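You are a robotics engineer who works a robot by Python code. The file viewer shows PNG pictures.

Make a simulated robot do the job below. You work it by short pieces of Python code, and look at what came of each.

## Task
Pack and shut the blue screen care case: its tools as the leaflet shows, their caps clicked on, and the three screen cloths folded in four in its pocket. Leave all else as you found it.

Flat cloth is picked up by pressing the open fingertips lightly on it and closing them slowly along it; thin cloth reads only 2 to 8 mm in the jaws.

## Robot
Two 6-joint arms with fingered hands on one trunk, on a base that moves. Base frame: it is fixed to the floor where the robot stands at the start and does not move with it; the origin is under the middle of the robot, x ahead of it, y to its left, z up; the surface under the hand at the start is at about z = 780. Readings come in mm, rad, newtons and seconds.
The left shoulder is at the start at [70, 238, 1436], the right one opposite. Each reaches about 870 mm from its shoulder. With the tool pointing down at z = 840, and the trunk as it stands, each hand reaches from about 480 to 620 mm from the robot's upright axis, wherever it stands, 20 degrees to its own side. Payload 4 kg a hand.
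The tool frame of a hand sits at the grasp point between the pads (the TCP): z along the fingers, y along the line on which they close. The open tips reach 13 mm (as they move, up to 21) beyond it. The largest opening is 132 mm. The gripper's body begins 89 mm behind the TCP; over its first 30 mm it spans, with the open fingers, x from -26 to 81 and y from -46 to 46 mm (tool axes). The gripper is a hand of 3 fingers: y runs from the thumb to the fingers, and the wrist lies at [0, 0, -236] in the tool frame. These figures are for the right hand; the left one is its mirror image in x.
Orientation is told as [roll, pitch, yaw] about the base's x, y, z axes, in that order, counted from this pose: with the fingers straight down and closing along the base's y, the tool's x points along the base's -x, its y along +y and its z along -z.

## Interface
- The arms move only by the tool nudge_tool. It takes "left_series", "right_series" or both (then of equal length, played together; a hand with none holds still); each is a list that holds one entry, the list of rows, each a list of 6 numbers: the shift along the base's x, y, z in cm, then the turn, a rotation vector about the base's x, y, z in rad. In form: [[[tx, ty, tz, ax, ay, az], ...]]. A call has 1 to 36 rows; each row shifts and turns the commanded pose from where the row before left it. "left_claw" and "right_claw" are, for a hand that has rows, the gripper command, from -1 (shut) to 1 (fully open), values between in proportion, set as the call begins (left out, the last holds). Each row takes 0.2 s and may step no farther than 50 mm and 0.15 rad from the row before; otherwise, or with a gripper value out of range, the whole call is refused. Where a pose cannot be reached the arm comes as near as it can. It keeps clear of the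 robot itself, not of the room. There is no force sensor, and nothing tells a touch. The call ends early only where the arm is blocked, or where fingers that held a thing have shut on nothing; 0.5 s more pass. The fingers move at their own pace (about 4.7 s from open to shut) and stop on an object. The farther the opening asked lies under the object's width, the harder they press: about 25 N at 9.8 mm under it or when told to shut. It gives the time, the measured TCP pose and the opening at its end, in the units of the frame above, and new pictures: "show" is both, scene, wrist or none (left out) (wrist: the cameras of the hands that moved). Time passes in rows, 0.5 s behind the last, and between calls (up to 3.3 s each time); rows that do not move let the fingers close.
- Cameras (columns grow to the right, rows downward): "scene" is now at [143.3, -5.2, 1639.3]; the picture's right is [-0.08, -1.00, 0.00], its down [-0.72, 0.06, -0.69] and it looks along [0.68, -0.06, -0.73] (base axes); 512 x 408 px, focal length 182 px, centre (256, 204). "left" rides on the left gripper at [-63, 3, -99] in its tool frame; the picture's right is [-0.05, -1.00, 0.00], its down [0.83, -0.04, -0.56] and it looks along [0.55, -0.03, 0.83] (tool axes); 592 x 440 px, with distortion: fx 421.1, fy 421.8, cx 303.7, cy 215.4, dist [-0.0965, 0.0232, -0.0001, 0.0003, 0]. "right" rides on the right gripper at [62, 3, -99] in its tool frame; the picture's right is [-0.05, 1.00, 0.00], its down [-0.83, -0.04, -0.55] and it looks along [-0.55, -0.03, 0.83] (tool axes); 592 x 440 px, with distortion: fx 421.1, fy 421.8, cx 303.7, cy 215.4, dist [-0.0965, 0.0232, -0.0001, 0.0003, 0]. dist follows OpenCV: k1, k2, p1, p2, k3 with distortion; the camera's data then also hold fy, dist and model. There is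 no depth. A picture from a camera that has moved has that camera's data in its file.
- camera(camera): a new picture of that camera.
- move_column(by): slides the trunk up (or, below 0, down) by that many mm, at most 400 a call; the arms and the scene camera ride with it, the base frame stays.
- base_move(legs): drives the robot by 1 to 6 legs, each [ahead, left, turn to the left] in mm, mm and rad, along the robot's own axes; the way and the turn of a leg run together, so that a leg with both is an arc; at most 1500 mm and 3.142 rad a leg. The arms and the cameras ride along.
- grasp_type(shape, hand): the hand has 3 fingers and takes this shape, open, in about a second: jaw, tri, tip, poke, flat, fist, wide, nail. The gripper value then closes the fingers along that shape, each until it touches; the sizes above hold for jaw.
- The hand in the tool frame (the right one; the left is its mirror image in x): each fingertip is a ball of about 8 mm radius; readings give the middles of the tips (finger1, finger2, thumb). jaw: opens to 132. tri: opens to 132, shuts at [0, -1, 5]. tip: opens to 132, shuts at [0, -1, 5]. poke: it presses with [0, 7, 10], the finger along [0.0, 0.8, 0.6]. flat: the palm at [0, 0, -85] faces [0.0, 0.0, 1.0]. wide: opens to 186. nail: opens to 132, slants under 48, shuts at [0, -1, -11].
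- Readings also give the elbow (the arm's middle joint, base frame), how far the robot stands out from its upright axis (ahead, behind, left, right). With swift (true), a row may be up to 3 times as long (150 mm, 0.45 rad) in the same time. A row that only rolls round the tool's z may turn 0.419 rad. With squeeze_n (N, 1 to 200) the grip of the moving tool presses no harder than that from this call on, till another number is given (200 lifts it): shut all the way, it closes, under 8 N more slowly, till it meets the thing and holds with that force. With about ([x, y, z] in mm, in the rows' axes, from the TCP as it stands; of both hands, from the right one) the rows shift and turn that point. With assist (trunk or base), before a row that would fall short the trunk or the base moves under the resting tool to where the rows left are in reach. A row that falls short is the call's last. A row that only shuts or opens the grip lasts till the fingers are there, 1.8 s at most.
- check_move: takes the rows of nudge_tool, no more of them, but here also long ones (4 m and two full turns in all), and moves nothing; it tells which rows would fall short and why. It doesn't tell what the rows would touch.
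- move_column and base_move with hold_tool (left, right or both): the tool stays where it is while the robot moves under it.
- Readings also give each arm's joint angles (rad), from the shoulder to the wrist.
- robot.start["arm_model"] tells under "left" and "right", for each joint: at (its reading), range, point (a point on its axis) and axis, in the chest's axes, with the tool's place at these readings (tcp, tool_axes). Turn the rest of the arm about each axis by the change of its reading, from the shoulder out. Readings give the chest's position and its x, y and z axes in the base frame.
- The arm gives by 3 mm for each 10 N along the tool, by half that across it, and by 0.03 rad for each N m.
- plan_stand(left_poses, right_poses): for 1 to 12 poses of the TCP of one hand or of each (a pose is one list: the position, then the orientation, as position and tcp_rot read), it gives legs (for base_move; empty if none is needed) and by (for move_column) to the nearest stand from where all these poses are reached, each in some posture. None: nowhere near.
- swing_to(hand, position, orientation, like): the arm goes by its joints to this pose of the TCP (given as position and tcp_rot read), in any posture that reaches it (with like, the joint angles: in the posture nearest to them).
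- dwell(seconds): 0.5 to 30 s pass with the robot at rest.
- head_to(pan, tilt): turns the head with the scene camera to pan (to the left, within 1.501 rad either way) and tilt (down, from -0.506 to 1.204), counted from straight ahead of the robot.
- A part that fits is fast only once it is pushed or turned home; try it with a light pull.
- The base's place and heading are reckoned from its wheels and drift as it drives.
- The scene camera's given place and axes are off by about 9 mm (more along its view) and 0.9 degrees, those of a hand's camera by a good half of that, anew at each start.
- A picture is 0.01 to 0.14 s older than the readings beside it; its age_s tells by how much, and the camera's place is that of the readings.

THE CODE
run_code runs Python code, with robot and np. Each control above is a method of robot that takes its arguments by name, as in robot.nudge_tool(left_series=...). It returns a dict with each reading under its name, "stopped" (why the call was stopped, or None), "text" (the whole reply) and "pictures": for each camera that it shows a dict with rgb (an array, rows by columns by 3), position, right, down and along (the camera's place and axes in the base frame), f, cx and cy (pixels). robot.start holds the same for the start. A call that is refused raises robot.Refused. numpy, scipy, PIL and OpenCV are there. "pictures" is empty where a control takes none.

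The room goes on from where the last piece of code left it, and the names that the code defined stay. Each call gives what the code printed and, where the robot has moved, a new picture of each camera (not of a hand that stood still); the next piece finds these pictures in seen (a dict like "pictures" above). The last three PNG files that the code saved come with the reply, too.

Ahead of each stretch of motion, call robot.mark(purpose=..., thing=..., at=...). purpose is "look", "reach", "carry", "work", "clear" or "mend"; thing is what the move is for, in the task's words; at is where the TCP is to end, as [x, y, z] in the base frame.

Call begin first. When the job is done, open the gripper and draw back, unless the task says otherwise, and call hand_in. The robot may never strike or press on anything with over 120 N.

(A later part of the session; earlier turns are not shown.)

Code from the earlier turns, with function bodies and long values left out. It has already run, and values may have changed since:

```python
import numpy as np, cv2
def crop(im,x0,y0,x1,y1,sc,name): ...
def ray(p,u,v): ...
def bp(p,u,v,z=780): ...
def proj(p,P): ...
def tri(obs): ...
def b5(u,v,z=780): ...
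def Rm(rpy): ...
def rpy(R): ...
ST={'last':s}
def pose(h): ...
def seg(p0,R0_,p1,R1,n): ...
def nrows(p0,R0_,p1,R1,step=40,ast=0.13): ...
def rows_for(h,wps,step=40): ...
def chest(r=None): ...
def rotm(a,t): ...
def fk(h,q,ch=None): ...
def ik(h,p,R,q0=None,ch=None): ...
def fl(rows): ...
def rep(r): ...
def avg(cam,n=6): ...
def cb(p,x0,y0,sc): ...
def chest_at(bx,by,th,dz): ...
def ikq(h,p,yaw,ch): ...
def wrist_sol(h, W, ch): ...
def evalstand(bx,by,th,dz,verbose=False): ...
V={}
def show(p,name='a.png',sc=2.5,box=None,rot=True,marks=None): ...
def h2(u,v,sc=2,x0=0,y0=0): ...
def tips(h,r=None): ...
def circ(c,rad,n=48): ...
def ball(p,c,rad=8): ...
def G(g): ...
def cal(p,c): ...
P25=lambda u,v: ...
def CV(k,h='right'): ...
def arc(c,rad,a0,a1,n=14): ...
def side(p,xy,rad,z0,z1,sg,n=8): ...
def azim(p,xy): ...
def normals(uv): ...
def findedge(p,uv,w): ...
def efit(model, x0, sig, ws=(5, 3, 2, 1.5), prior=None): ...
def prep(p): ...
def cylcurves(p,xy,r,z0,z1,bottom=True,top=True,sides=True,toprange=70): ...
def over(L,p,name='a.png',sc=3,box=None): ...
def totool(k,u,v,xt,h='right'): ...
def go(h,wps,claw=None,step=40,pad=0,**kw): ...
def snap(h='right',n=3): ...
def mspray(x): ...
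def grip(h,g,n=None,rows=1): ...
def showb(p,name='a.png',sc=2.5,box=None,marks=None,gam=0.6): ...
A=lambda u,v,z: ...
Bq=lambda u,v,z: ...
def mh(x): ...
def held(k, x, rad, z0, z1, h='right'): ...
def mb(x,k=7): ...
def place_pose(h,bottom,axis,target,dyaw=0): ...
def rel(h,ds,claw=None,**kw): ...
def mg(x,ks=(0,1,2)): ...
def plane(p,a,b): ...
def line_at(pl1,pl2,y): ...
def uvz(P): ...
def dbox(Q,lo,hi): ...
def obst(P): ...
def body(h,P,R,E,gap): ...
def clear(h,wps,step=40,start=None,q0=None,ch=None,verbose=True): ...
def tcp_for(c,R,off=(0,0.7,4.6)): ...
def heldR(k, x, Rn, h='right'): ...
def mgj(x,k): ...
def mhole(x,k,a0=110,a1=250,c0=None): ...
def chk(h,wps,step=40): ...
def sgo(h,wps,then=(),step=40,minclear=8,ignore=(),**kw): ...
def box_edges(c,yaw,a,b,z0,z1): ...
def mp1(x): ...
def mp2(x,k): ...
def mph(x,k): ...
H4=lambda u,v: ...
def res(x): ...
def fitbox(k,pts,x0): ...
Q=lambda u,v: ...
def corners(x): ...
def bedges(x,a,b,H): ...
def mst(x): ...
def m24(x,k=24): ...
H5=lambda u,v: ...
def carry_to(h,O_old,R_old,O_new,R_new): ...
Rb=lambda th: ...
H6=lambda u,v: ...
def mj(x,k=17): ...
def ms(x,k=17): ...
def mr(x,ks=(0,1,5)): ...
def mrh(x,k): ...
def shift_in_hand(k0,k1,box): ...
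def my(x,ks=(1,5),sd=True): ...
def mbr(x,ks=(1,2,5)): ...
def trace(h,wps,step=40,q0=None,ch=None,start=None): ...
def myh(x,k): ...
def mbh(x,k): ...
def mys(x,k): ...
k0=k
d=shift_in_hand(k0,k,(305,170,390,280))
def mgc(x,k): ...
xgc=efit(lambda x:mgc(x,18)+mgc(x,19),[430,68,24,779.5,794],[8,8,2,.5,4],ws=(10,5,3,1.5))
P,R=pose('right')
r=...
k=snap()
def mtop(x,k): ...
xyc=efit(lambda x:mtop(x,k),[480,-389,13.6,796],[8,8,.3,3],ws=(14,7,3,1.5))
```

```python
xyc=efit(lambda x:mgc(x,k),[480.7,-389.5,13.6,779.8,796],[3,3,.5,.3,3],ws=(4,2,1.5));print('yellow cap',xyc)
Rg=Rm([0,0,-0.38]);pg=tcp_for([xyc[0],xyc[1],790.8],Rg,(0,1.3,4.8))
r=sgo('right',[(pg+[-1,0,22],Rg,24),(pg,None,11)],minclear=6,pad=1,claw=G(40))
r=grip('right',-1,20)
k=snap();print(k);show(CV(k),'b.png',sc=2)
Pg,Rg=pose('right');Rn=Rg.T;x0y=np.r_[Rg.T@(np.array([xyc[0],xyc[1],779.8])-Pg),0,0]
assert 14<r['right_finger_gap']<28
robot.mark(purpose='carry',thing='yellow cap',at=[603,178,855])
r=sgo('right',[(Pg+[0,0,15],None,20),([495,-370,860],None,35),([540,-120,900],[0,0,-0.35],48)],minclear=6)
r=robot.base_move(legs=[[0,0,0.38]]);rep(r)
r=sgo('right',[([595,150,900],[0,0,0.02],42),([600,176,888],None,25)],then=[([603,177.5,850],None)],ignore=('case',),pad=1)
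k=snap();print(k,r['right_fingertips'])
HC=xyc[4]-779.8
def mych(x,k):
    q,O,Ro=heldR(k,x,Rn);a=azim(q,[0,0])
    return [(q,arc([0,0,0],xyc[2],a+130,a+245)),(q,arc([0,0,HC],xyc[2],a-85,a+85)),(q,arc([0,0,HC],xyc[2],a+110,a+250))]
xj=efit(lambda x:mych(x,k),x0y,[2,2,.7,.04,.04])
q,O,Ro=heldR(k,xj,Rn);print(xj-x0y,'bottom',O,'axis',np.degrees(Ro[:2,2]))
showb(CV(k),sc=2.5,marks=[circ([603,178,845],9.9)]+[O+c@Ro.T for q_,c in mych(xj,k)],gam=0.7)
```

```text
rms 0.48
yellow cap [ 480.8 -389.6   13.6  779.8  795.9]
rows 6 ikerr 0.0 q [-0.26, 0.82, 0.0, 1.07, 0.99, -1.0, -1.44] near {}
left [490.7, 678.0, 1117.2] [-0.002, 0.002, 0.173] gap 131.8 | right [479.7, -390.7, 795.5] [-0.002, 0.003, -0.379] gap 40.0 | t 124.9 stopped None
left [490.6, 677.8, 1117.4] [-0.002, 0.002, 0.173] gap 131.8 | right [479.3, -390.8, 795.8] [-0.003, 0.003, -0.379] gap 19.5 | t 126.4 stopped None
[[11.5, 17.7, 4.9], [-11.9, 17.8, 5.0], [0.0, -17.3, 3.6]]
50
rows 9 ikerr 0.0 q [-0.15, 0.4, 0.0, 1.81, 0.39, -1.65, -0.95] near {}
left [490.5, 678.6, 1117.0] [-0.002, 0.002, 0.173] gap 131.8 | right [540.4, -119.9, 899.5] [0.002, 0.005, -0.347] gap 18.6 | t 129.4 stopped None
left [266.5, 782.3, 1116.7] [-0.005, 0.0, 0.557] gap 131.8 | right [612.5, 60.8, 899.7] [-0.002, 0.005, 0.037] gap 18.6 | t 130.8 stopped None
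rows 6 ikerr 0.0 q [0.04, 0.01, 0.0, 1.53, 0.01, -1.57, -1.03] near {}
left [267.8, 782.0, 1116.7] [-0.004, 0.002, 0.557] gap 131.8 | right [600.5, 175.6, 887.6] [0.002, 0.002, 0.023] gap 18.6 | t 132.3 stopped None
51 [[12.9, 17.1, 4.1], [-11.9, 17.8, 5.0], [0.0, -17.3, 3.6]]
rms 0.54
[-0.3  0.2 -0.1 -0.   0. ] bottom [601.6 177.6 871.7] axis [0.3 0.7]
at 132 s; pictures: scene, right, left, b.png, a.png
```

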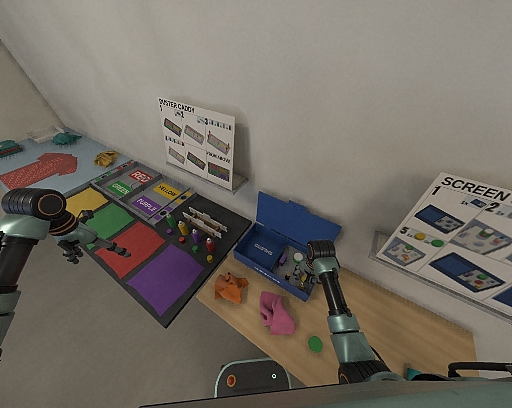

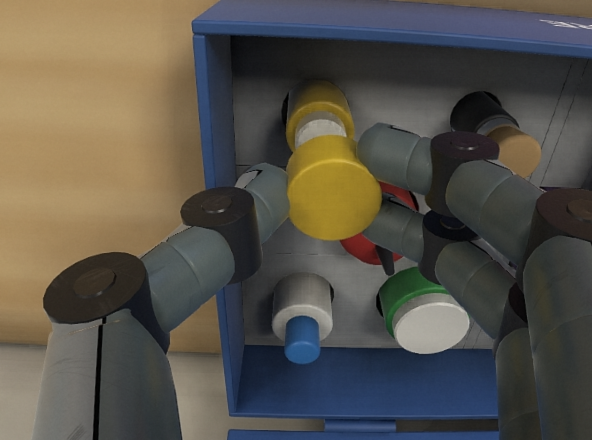

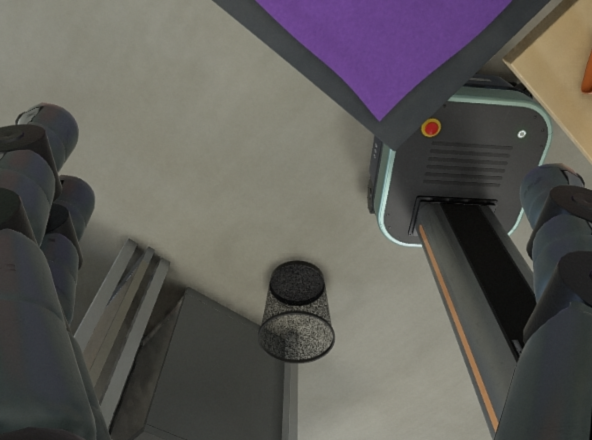

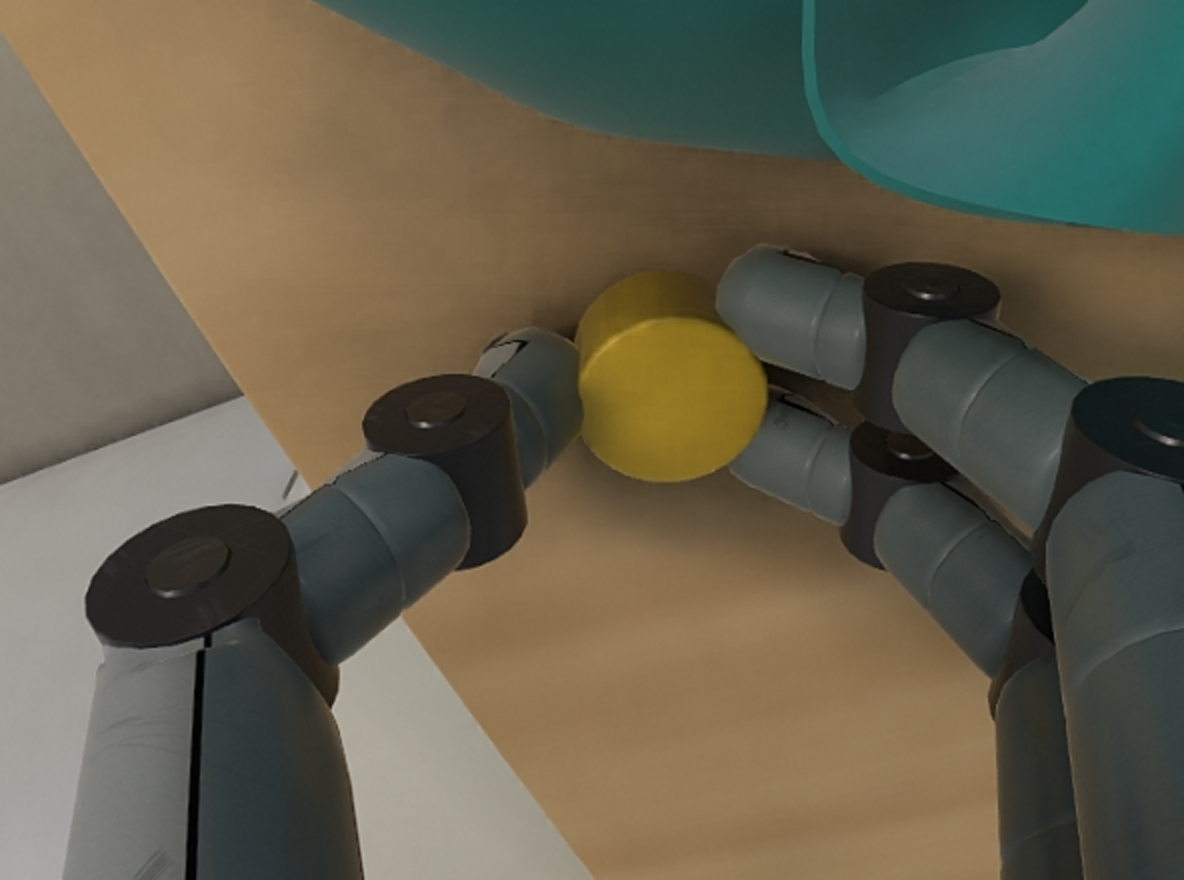

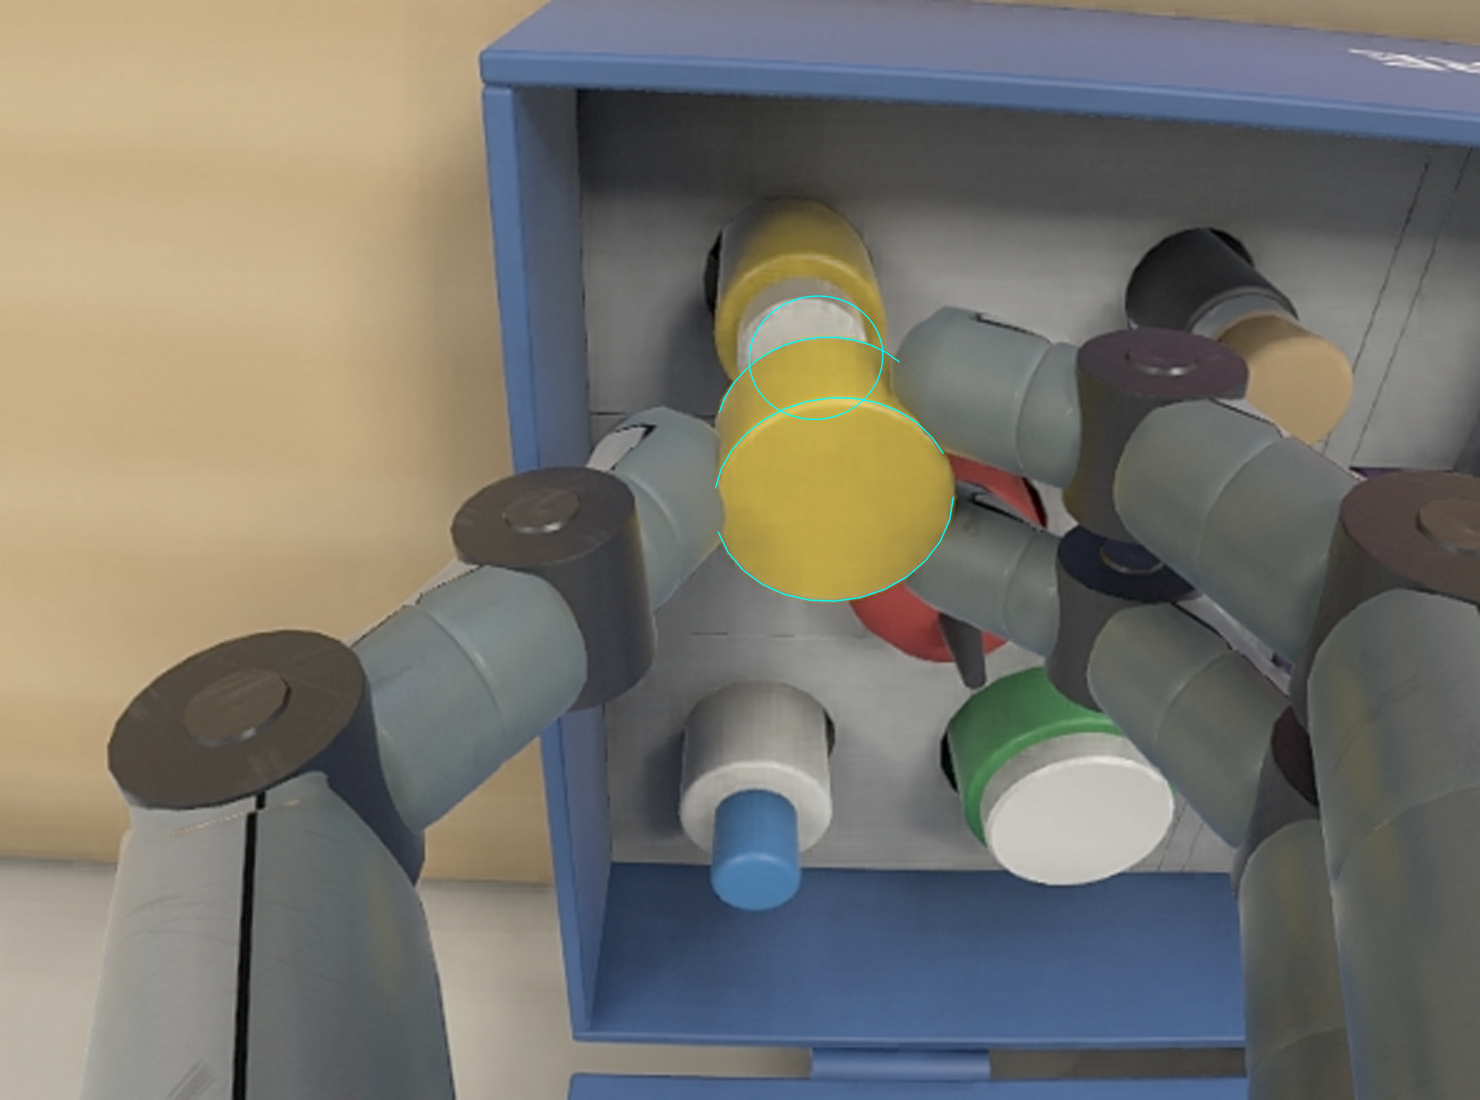

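```python
xs_=efit(lambda x:mys(x,46)+mys(x,47)+mys(x,48)+mys(x,45),[601.5,176,835],[3,3,4],ws=(6,3,1.5));print('shoulder',xs_)
def myn(x,k):
    p=CV(k);a=azim(p,x[:2]);return [(p,arc([*x[:2],x[2]],9.9,a+105,a+255)),(p,side(p,x[:2],13.5,815,832,1)),(p,side(p,x[:2],13.5,815,832,-1))]
xn=efit(lambda x:myn(x,k),[603,176,xs_[2]],[4,4,.2],ws=(6,3,1.5));print('neck',xn)
xjar=efit(lambda x:mj(x,k),[722,232,830],[5,5,.5],ws=(8,4,1.5));print('jar',xjar)
pt,Rt=place_pose('right',O,Ro[:,2],[xn[0],xn[1],xn[2]+9.4+3]);print(pt)
r=sgo('right',[(pt+[0,0,8],Rt,16),(pt,None,8)],ignore=('case',),pad=1)
k=snap();print(k,r['right_fingertips'])
xj=efit(lambda x:mych(x,k),xj,[1,1,.3,.02,.02],ws=(3,2,1.5))
q,O,Ro=heldR(k,xj,Rn);print('bottom',O,'axis',np.degrees(Ro[:2,2]))
xn=efit(lambda x:[(CV(k),arc([*x[:2],x[2]],9.9,125,235))]+myn(x,k)[1:],xn,[4,4,.2],ws=(3,2,1.5));print('neck',xn)
showb(CV(k),sc=6,box=(240,80,420,250),marks=[circ(xn,9.9)]+[O+c@Ro.T for q_,c in mych(xj,k)],gam=0.7)
```

```text
rms 0.94
shoulder [602.6 176.2 835.6]
rms 0.29
neck [603.4 176.1 835.6]
rms 0.65
jar [717.  234.8 829.9]
[602.2 174.  863.9]
rows 2 ikerr 0.0 q [0.02, 0.02, 0.0, 1.6, 0.03, -1.6, -1.04] near {}
left [267.6, 781.8, 1116.8] [-0.002, 0.002, 0.557] gap 131.8 | right [602.8, 173.9, 864.4] [0.014, -0.003, 0.023] gap 18.6 | t 134.1 stopped None
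52 [[12.9, 17.1, 4.1], [-11.8, 17.0, 5.1], [0.0, -17.3, 3.6]]
rms 0.63
bottom [604.  175.8 848.8] axis [-1.1 -0. ]
rms 0.38
neck [603.3 176.2 835.7]
at 134 s; pictures: scene, right, a.png
```

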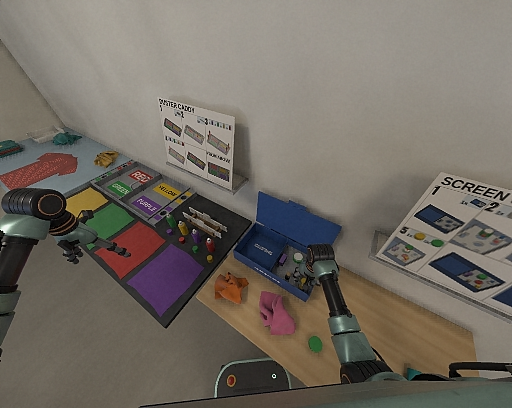

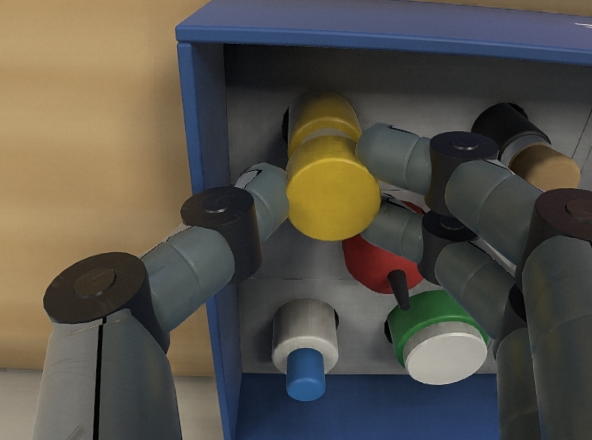

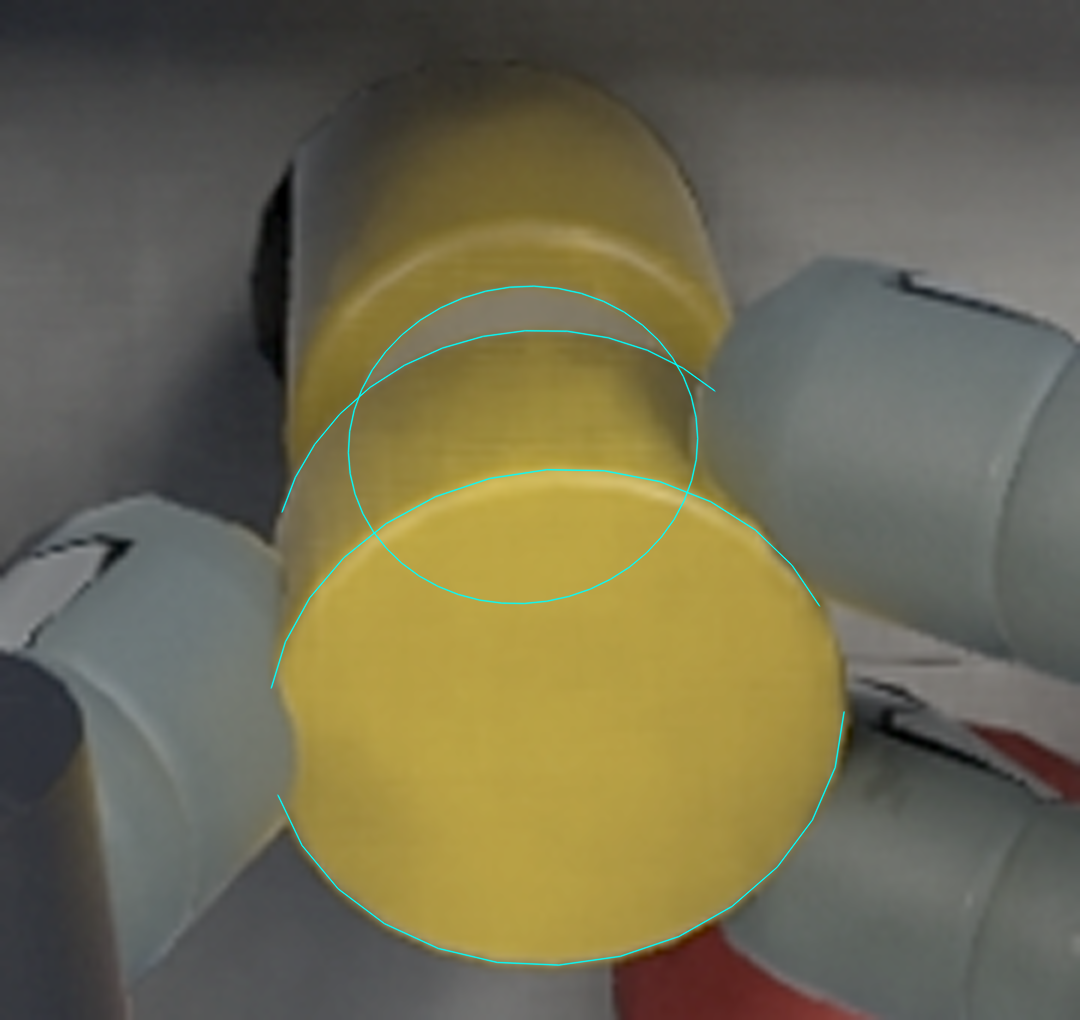

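```python
robot.mark(purpose='work',thing='yellow cap',at=[602,174,851])
k0=k;z0=pose('right')[0][2]
r=rel('right',[[-0.5,0.4,-2.5],[0,0,-2.5],[0,0,-3],[0,0,-3],[0,0,-3],[0,0,-2],[0,0,0]])
k=snap();print('cmd',z0-16,'shift',shift_in_hand(k0,k,(285,150,385,245)),r['right_fingertips'],V[k]['position']-V[k0]['position'])
x2=efit(lambda x:mych(x,k)[1:],xj,[2,2,3,.03,.03],ws=(5,3,1.5));q,O,Ro=heldR(k,x2,Rn);print('bottom',O,'axis',np.degrees(Ro[:2,2]))
showb(CV(k),sc=6,box=(240,80,420,250),gam=0.7)
```

```text
left [266.9, 781.7, 1116.9] [-0.002, 0.0, 0.557] gap 131.8 | right [602.1, 174.6, 851.4] [0.014, -0.005, 0.023] gap 18.9 | t 135.7 stopped None
cmd 848.4 shift [1 1] [[12.9, 17.1, 4.1], [-11.8, 17.0, 5.1], [0.0, -17.3, 3.6]] [ -1.    0.6 -13.1]
rms 0.47
bottom [603.4 176.6 836.4] axis [-1.2  0.4]
at 136 s; pictures: scene, right, a.png
```

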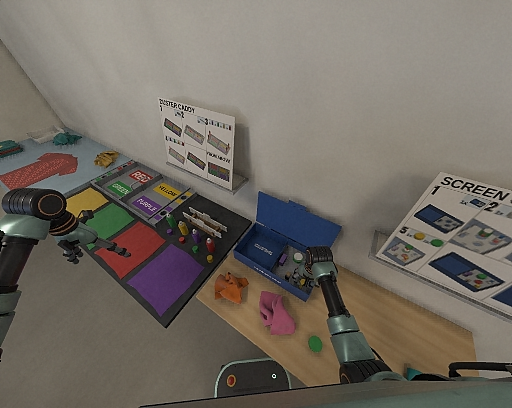

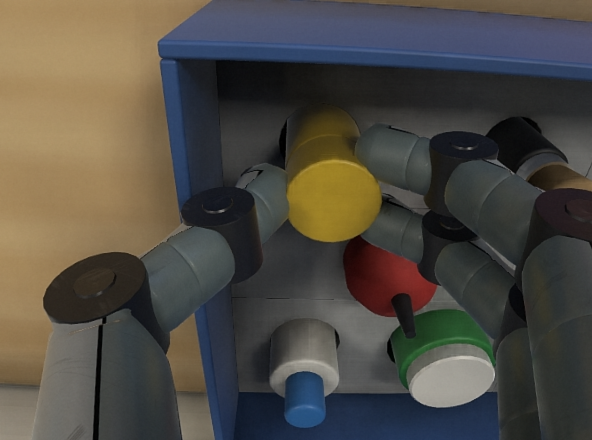

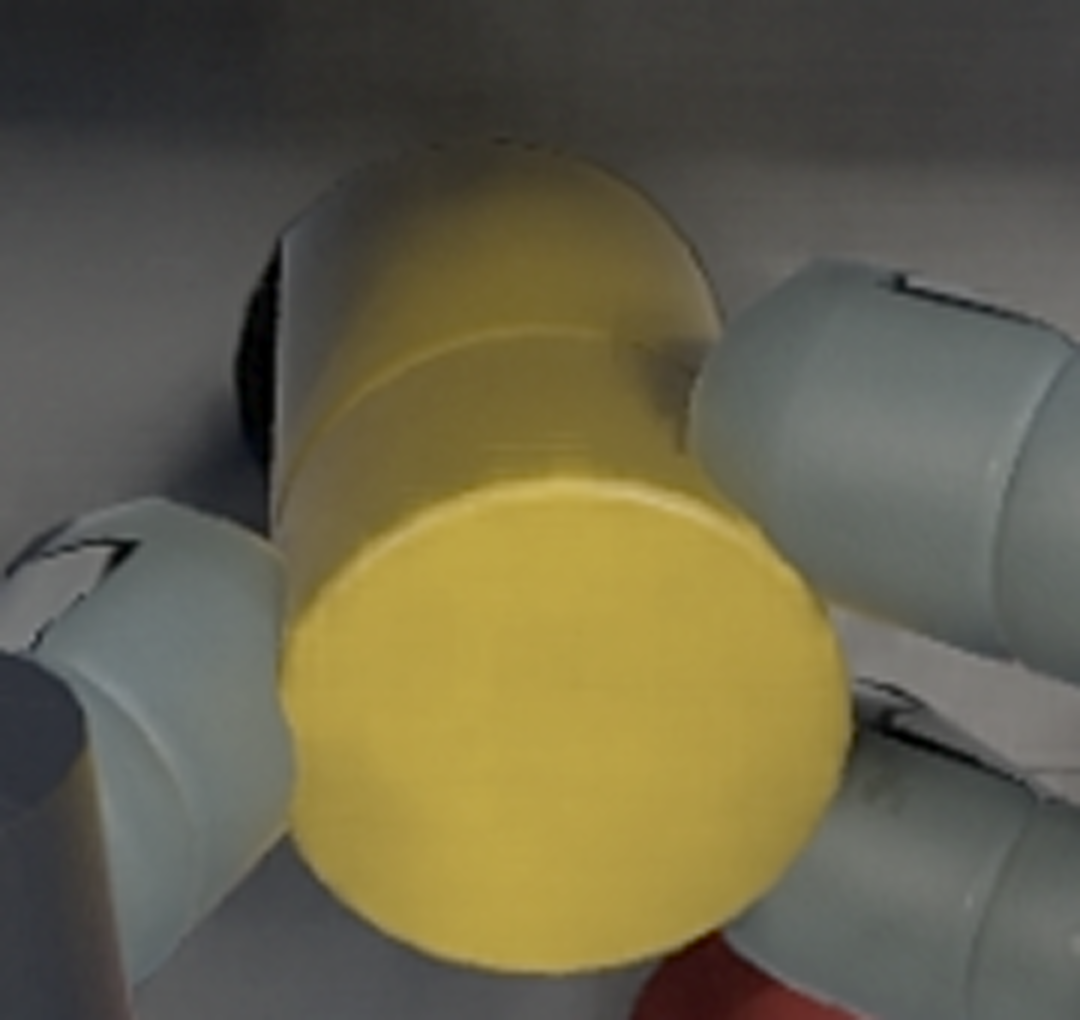

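```python
k1=k
r=rel('right',[[0,0,-2.5],[0,0,-2.5],[0,0,0]])
k=snap();print('cmd',z0-21,'shift',shift_in_hand(k0,k,(285,150,385,245)),V[k]['position']-V[k0]['position'])
showb(CV(k),'a.png',sc=5,box=(240,80,420,250),gam=0.7);k2=k
r=rel('right',[[0,0,5],[0,0,4],[0,0,4]])
k=snap();print('cmd',z0-8,'shift',shift_in_hand(k0,k,(285,150,385,245)),V[k]['position']-V[k0]['position'])
showb(CV(k),'b.png',sc=5,box=(240,80,420,250),gam=0.7)
```

```text
left [266.1, 781.7, 1116.9] [-0.003, 0.0, 0.557] gap 131.8 | right [602.7, 174.9, 850.4] [0.014, -0.009, 0.023] gap 19.2 | t 136.4 stopped None
cmd 843.4 shift [1 2] [ -0.8   0.8 -14.3]
left [267.5, 781.7, 1117.0] [-0.003, 0.002, 0.557] gap 131.8 | right [602.5, 174.6, 856.5] [0.014, -0.003, 0.023] gap 19.2 | t 137.4 stopped None
cmd 856.4 shift [1 1] [-0.3  0.7 -8. ]
at 137 s; pictures: scene, right, a.png, b.png
```

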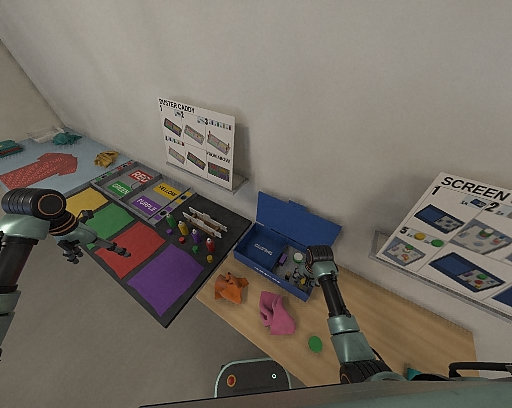

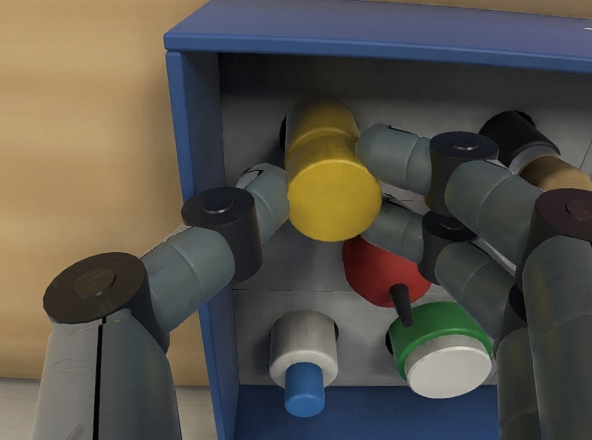

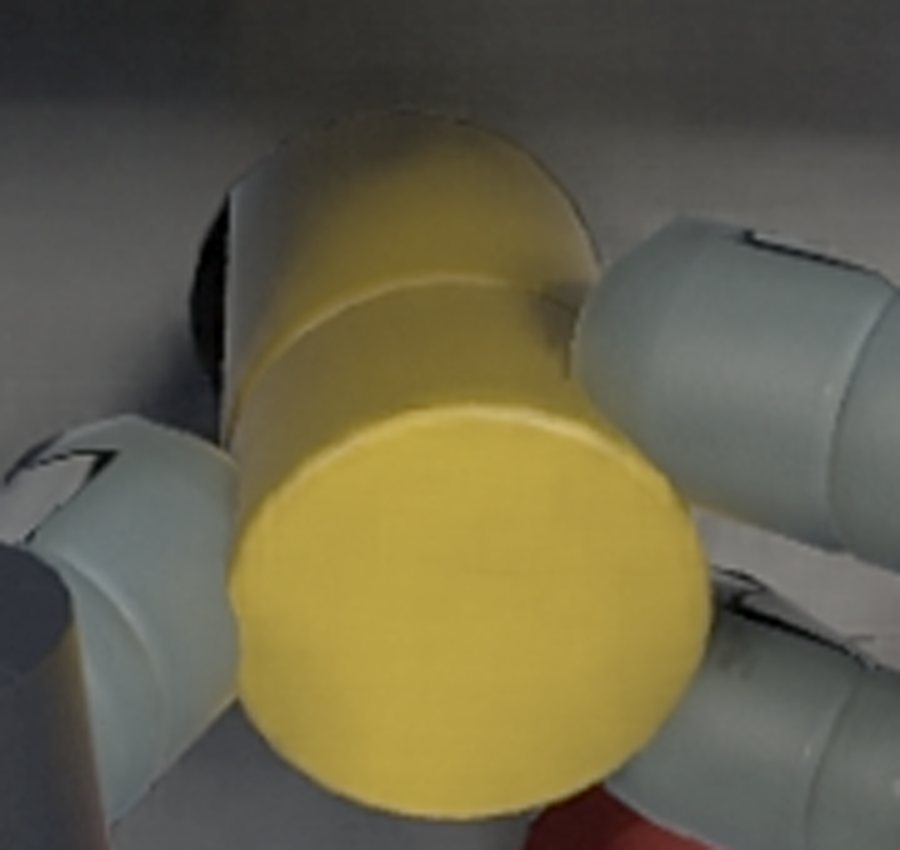

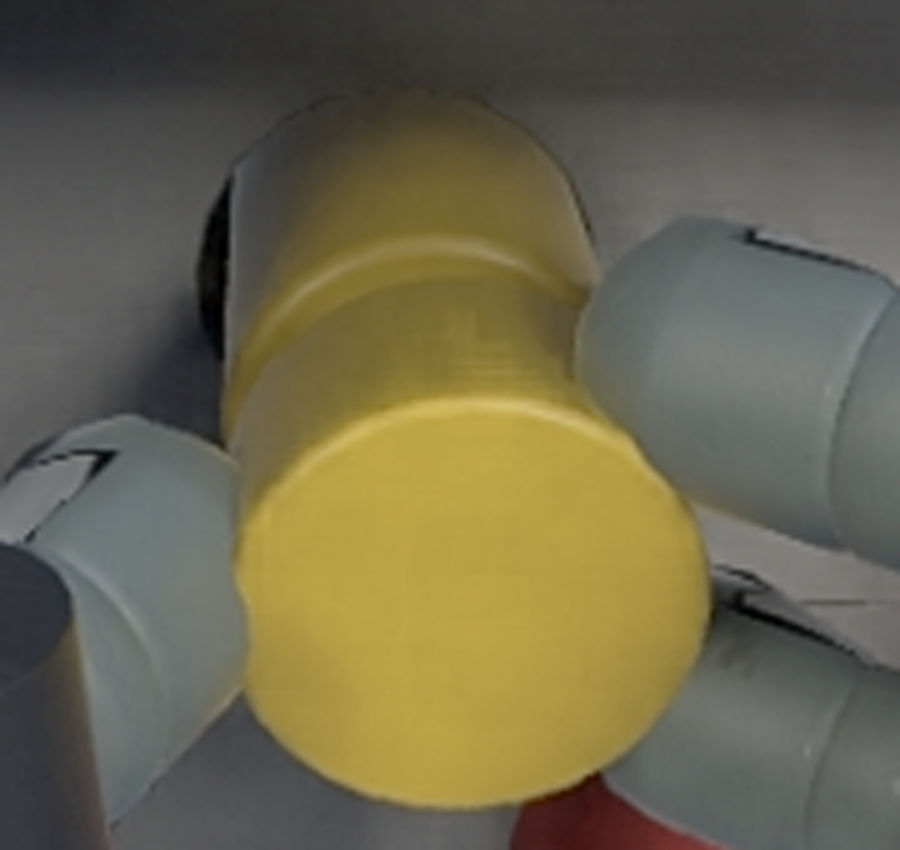

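```python
r=rel('right',[[0,0,4,-0.004,0.006,0],[0,0,4]],claw=-1,squeeze_n=30)
r=rel('right',[[0,0,-4],[0,0,-4],[0,0,-4],[0,0,-4],[0,0,-3],[0,0,-3],[0,0,-3],[0,0,-3],[0,0,0]])
k=snap();print('cmd',z0-28,'shift',shift_in_hand(k0,k,(285,150,385,245)),V[k]['position']-V[k0]['position'],r['right_fingertips'])
showb(CV(k),'a.png',sc=5,box=(240,80,420,250),gam=0.7)
```

```text
left [267.6, 781.7, 1117.0] [-0.002, 0.002, 0.557] gap 131.8 | right [601.9, 174.8, 864.6] [0.012, -0.003, 0.023] gap 19.2 | t 138.0 stopped None
left [266.8, 782.7, 1116.2] [-0.003, 0.002, 0.557] gap 131.8 | right [603.3, 177.0, 844.3] [-0.003, -0.005, 0.021] gap 20.8 | t 140.1 stopped None
cmd 836.4 shift [14 13] [  0.4   4.7 -20.3] [[12.1, 18.2, 5.7], [-12.4, 17.9, 4.7], [0.4, -14.8, 1.9]]
at 140 s; pictures: scene, right, a.png
```

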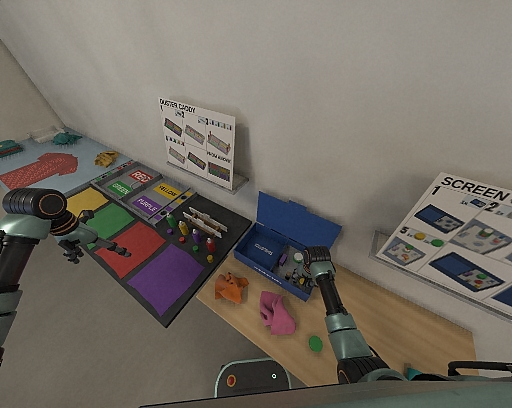

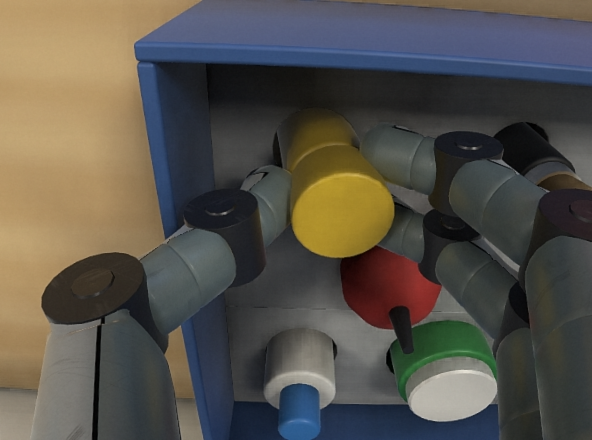

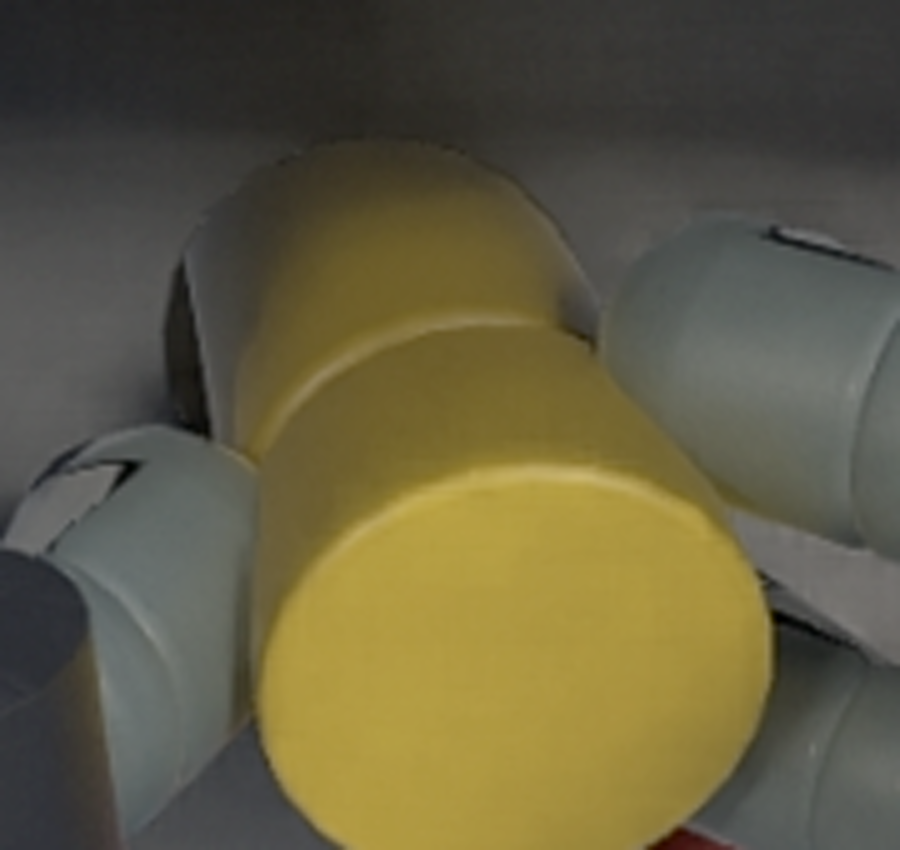

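```python
r=rel('right',[[0,0,5],[0,0,4],[0,0,3],[0,0,3]])
k=snap();print(k,'shift',shift_in_hand(k0,k,(285,150,385,245)),V[k]['position']-V[k0]['position'],r['right_fingertips'])
showb(CV(k),'a.png',sc=5,box=(240,80,420,280),gam=0.7)
```

```text
left [267.6, 781.7, 1117.0] [-0.002, 0.002, 0.557] gap 131.8 | right [602.0, 173.9, 851.8] [0.009, 0.0, 0.023] gap 20.5 | t 141.1 stopped None
57 shift [15 11] [ -0.4   0.6 -12.4] [[12.1, 18.2, 5.7], [-12.4, 17.9, 4.7], [0.2, -14.7, 2.8]]
at 141 s; pictures: scene, right, a.png
```

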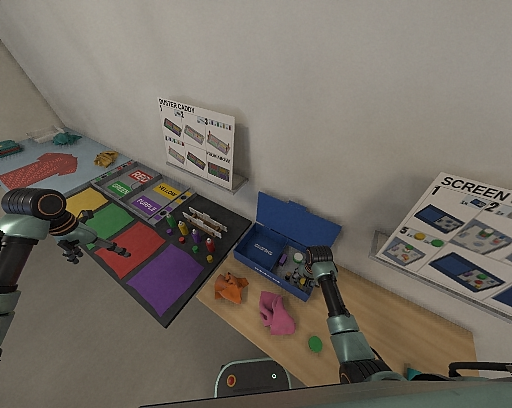

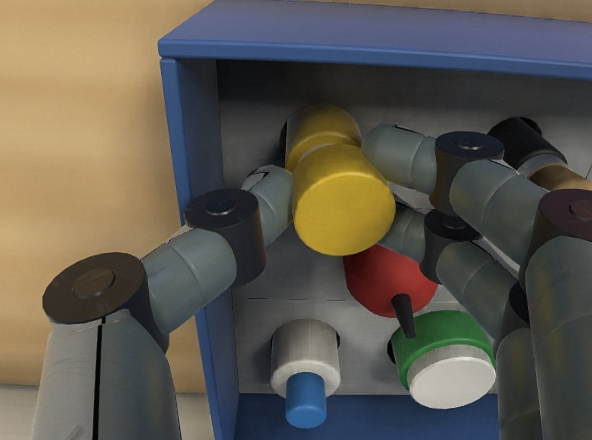

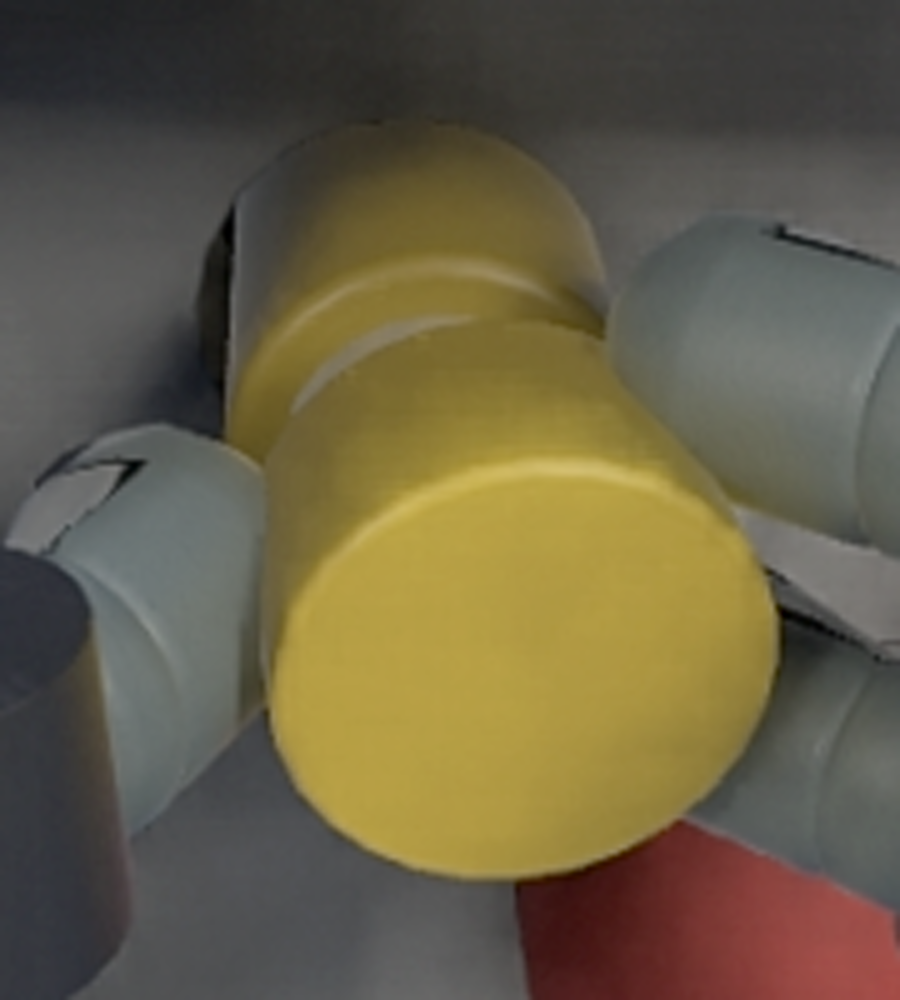

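```python
P,R=pose('right');x1=xj.copy();x1[:3]+=[0,2.5,-6.5]
x2=efit(lambda x:mych(x,k),x1,[3,3,3,.1,.1],ws=(8,5,3,1.5));q,O,Ro=heldR(k,x2,Rn);print('bottom',O,'axis',np.degrees(Ro[:2,2]))
xn=efit(lambda x:[(CV(k),arc([*x[:2],x[2]],9.9,185,235))]+myn(x,k)[1:],xn,[4,4,.2],ws=(4,2,1.5));print('neck',xn)
showb(CV(k),'a.png',sc=5,box=(240,80,420,280),gam=0.7,marks=[circ(xn,9.9)]+[O+c@Ro.T for q_,c in mych(x2,k)])
```

```text
rms 0.51
bottom [602.2 177.6 844.2] axis [1.4 4.2]
rms 0.81
neck [603.9 175.3 835.5]
at 141 s; pictures: a.png
```

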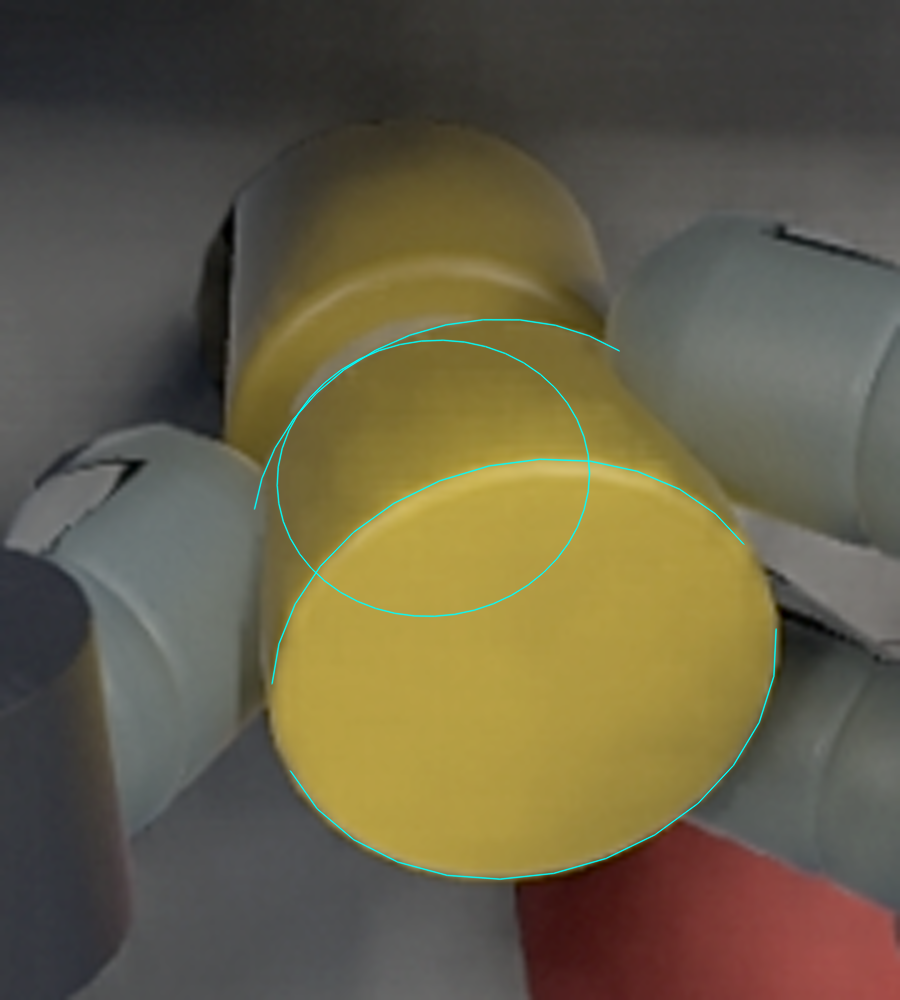

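```python
robot.mark(purpose='mend',thing='yellow cap',at=[602,174,868])
r=rel('right',[[0.7,-1.5,-0.5,0.02,0,0],[0,0,-2.5]])
r=grip('right',G(29))
k=snap();showb(CV(k),'a.png',sc=5,box=(240,80,420,280),gam=0.7)
r=rel('right',[[0,1,10,-0.015,0,0],[0,0,12,-0.014,0,0]])
k=snap();print(k)
xc=efit(lambda x:[(CV(k),arc([*x[:2],x[2]],13.6,0,350,30))],[603,176,852.5],[3,3,1.5],ws=(8,4,1.5));print('cap top',xc)
showb(CV(k),'b.png',sc=5,box=(240,60,420,260),gam=0.7,marks=[circ(xc,13.6)])
```

```text
left [267.3, 782.2, 1116.7] [-0.003, 0.002, 0.557] gap 131.8 | right [602.9, 173.4, 849.3] [0.026, 0.0, 0.023] gap 20.5 | t 142.1 stopped None
left [267.5, 782.1, 1116.7] [-0.003, 0.002, 0.557] gap 131.8 | right [602.8, 173.5, 848.8] [0.026, 0.002, 0.023] gap 28.8 | t 143.6 stopped None
[[11.0, 21.0, 4.5], [-12.2, 22.6, 4.6], [0.0, -19.0, 1.6]]
left [267.6, 781.9, 1116.8] [-0.003, 0.002, 0.557] gap 131.8 | right [602.0, 174.2, 870.5] [-0.002, 0.002, 0.023] gap 29.1 | t 145.4 stopped None
59
rms 1.12
cap top [600.4 175.3 860.4]
at 145 s; pictures: scene, right, a.png, b.png
```

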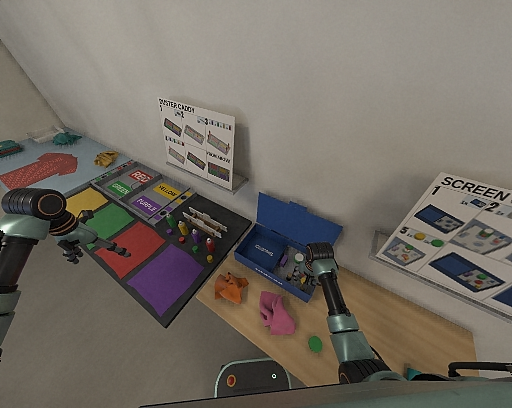

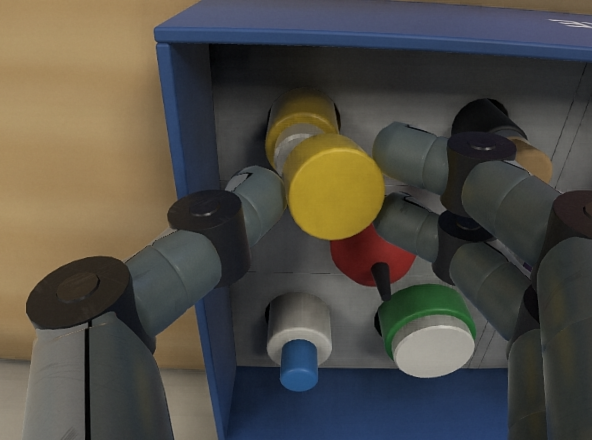

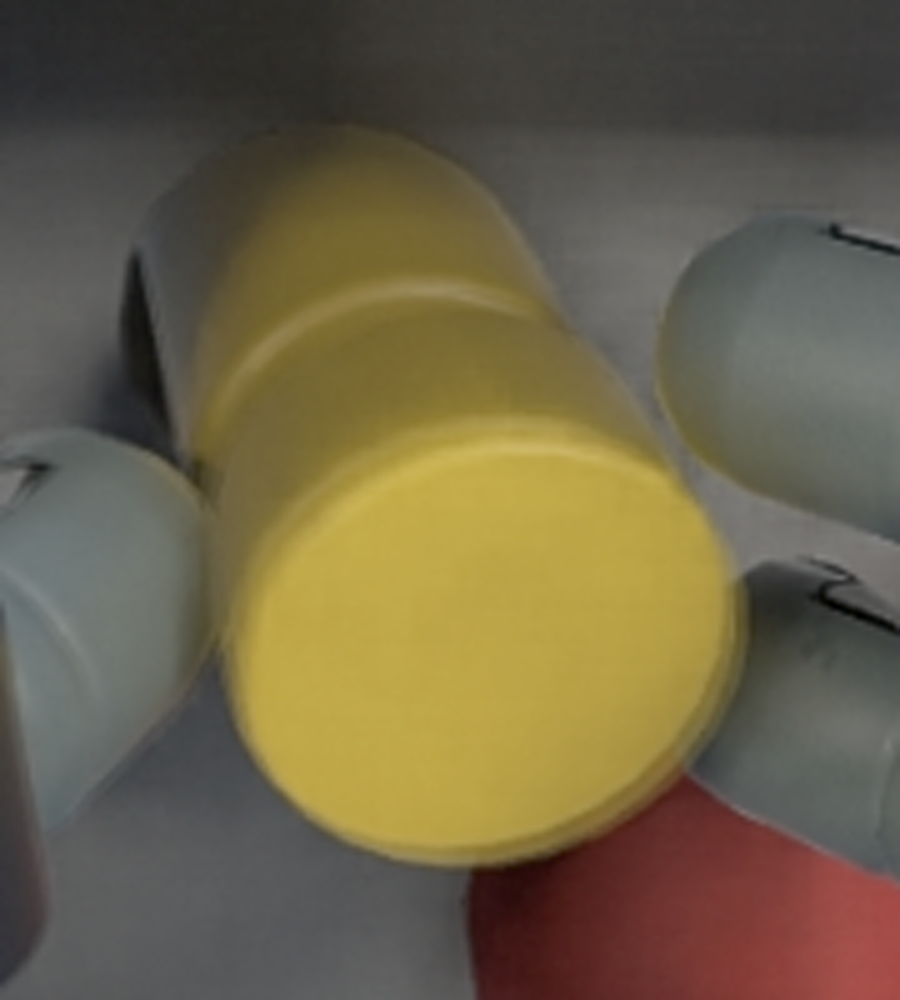

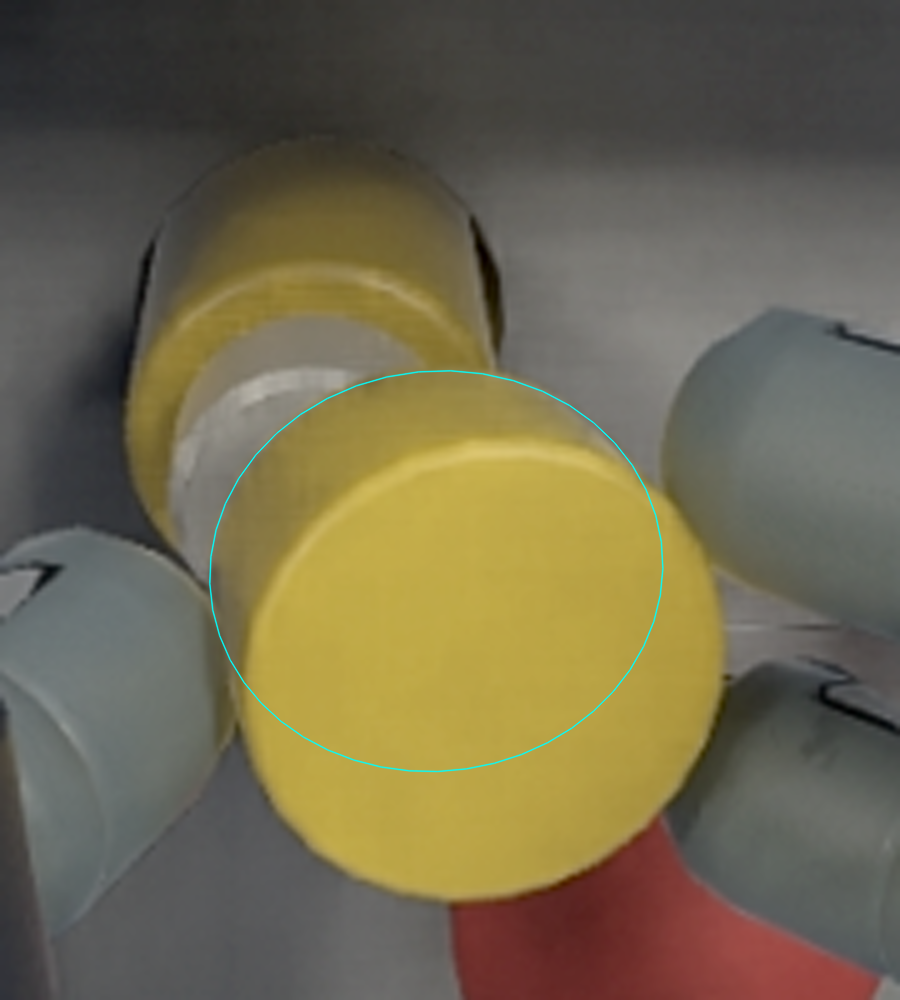

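```python
k=snap(n=1);print(k,ST['last']['right_fingertips'])
x1=xj.copy();x1[:3]+=[0,1,0]
x2=efit(lambda x:mych(x,k),x1,[3,3,3,.15,.15],ws=(8,5,3,1.5));q,O,Ro=heldR(k,x2,Rn);print('bottom',O,'axis',np.degrees(Ro[:2,2]),x2)
xn=efit(lambda x:[(CV(k),arc([*x[:2],x[2]],9.9,130,265))]+myn(x,k)[1:],[602,171,835.6],[4,4,.2],ws=(8,4,1.5));print('neck',xn)
showb(CV(k),'a.png',sc=5,box=(220,60,440,260),gam=0.7,marks=[circ(xn,9.9)]+[O+c@Ro.T for q_,c in mych(x2,k)])
```

```text
60 [[12.6, 21.0, 4.6], [-12.2, 22.6, 4.6], [0.3, -19.9, 2.8]]
rms 0.49
bottom [602.2 174.8 857.1] axis [-8.5 10. ] [-0.3  0.6 13.4 -0.2 -0.1]
rms 0.65
neck [602.5 168.  835.7]
at 145 s; pictures: a.png
```

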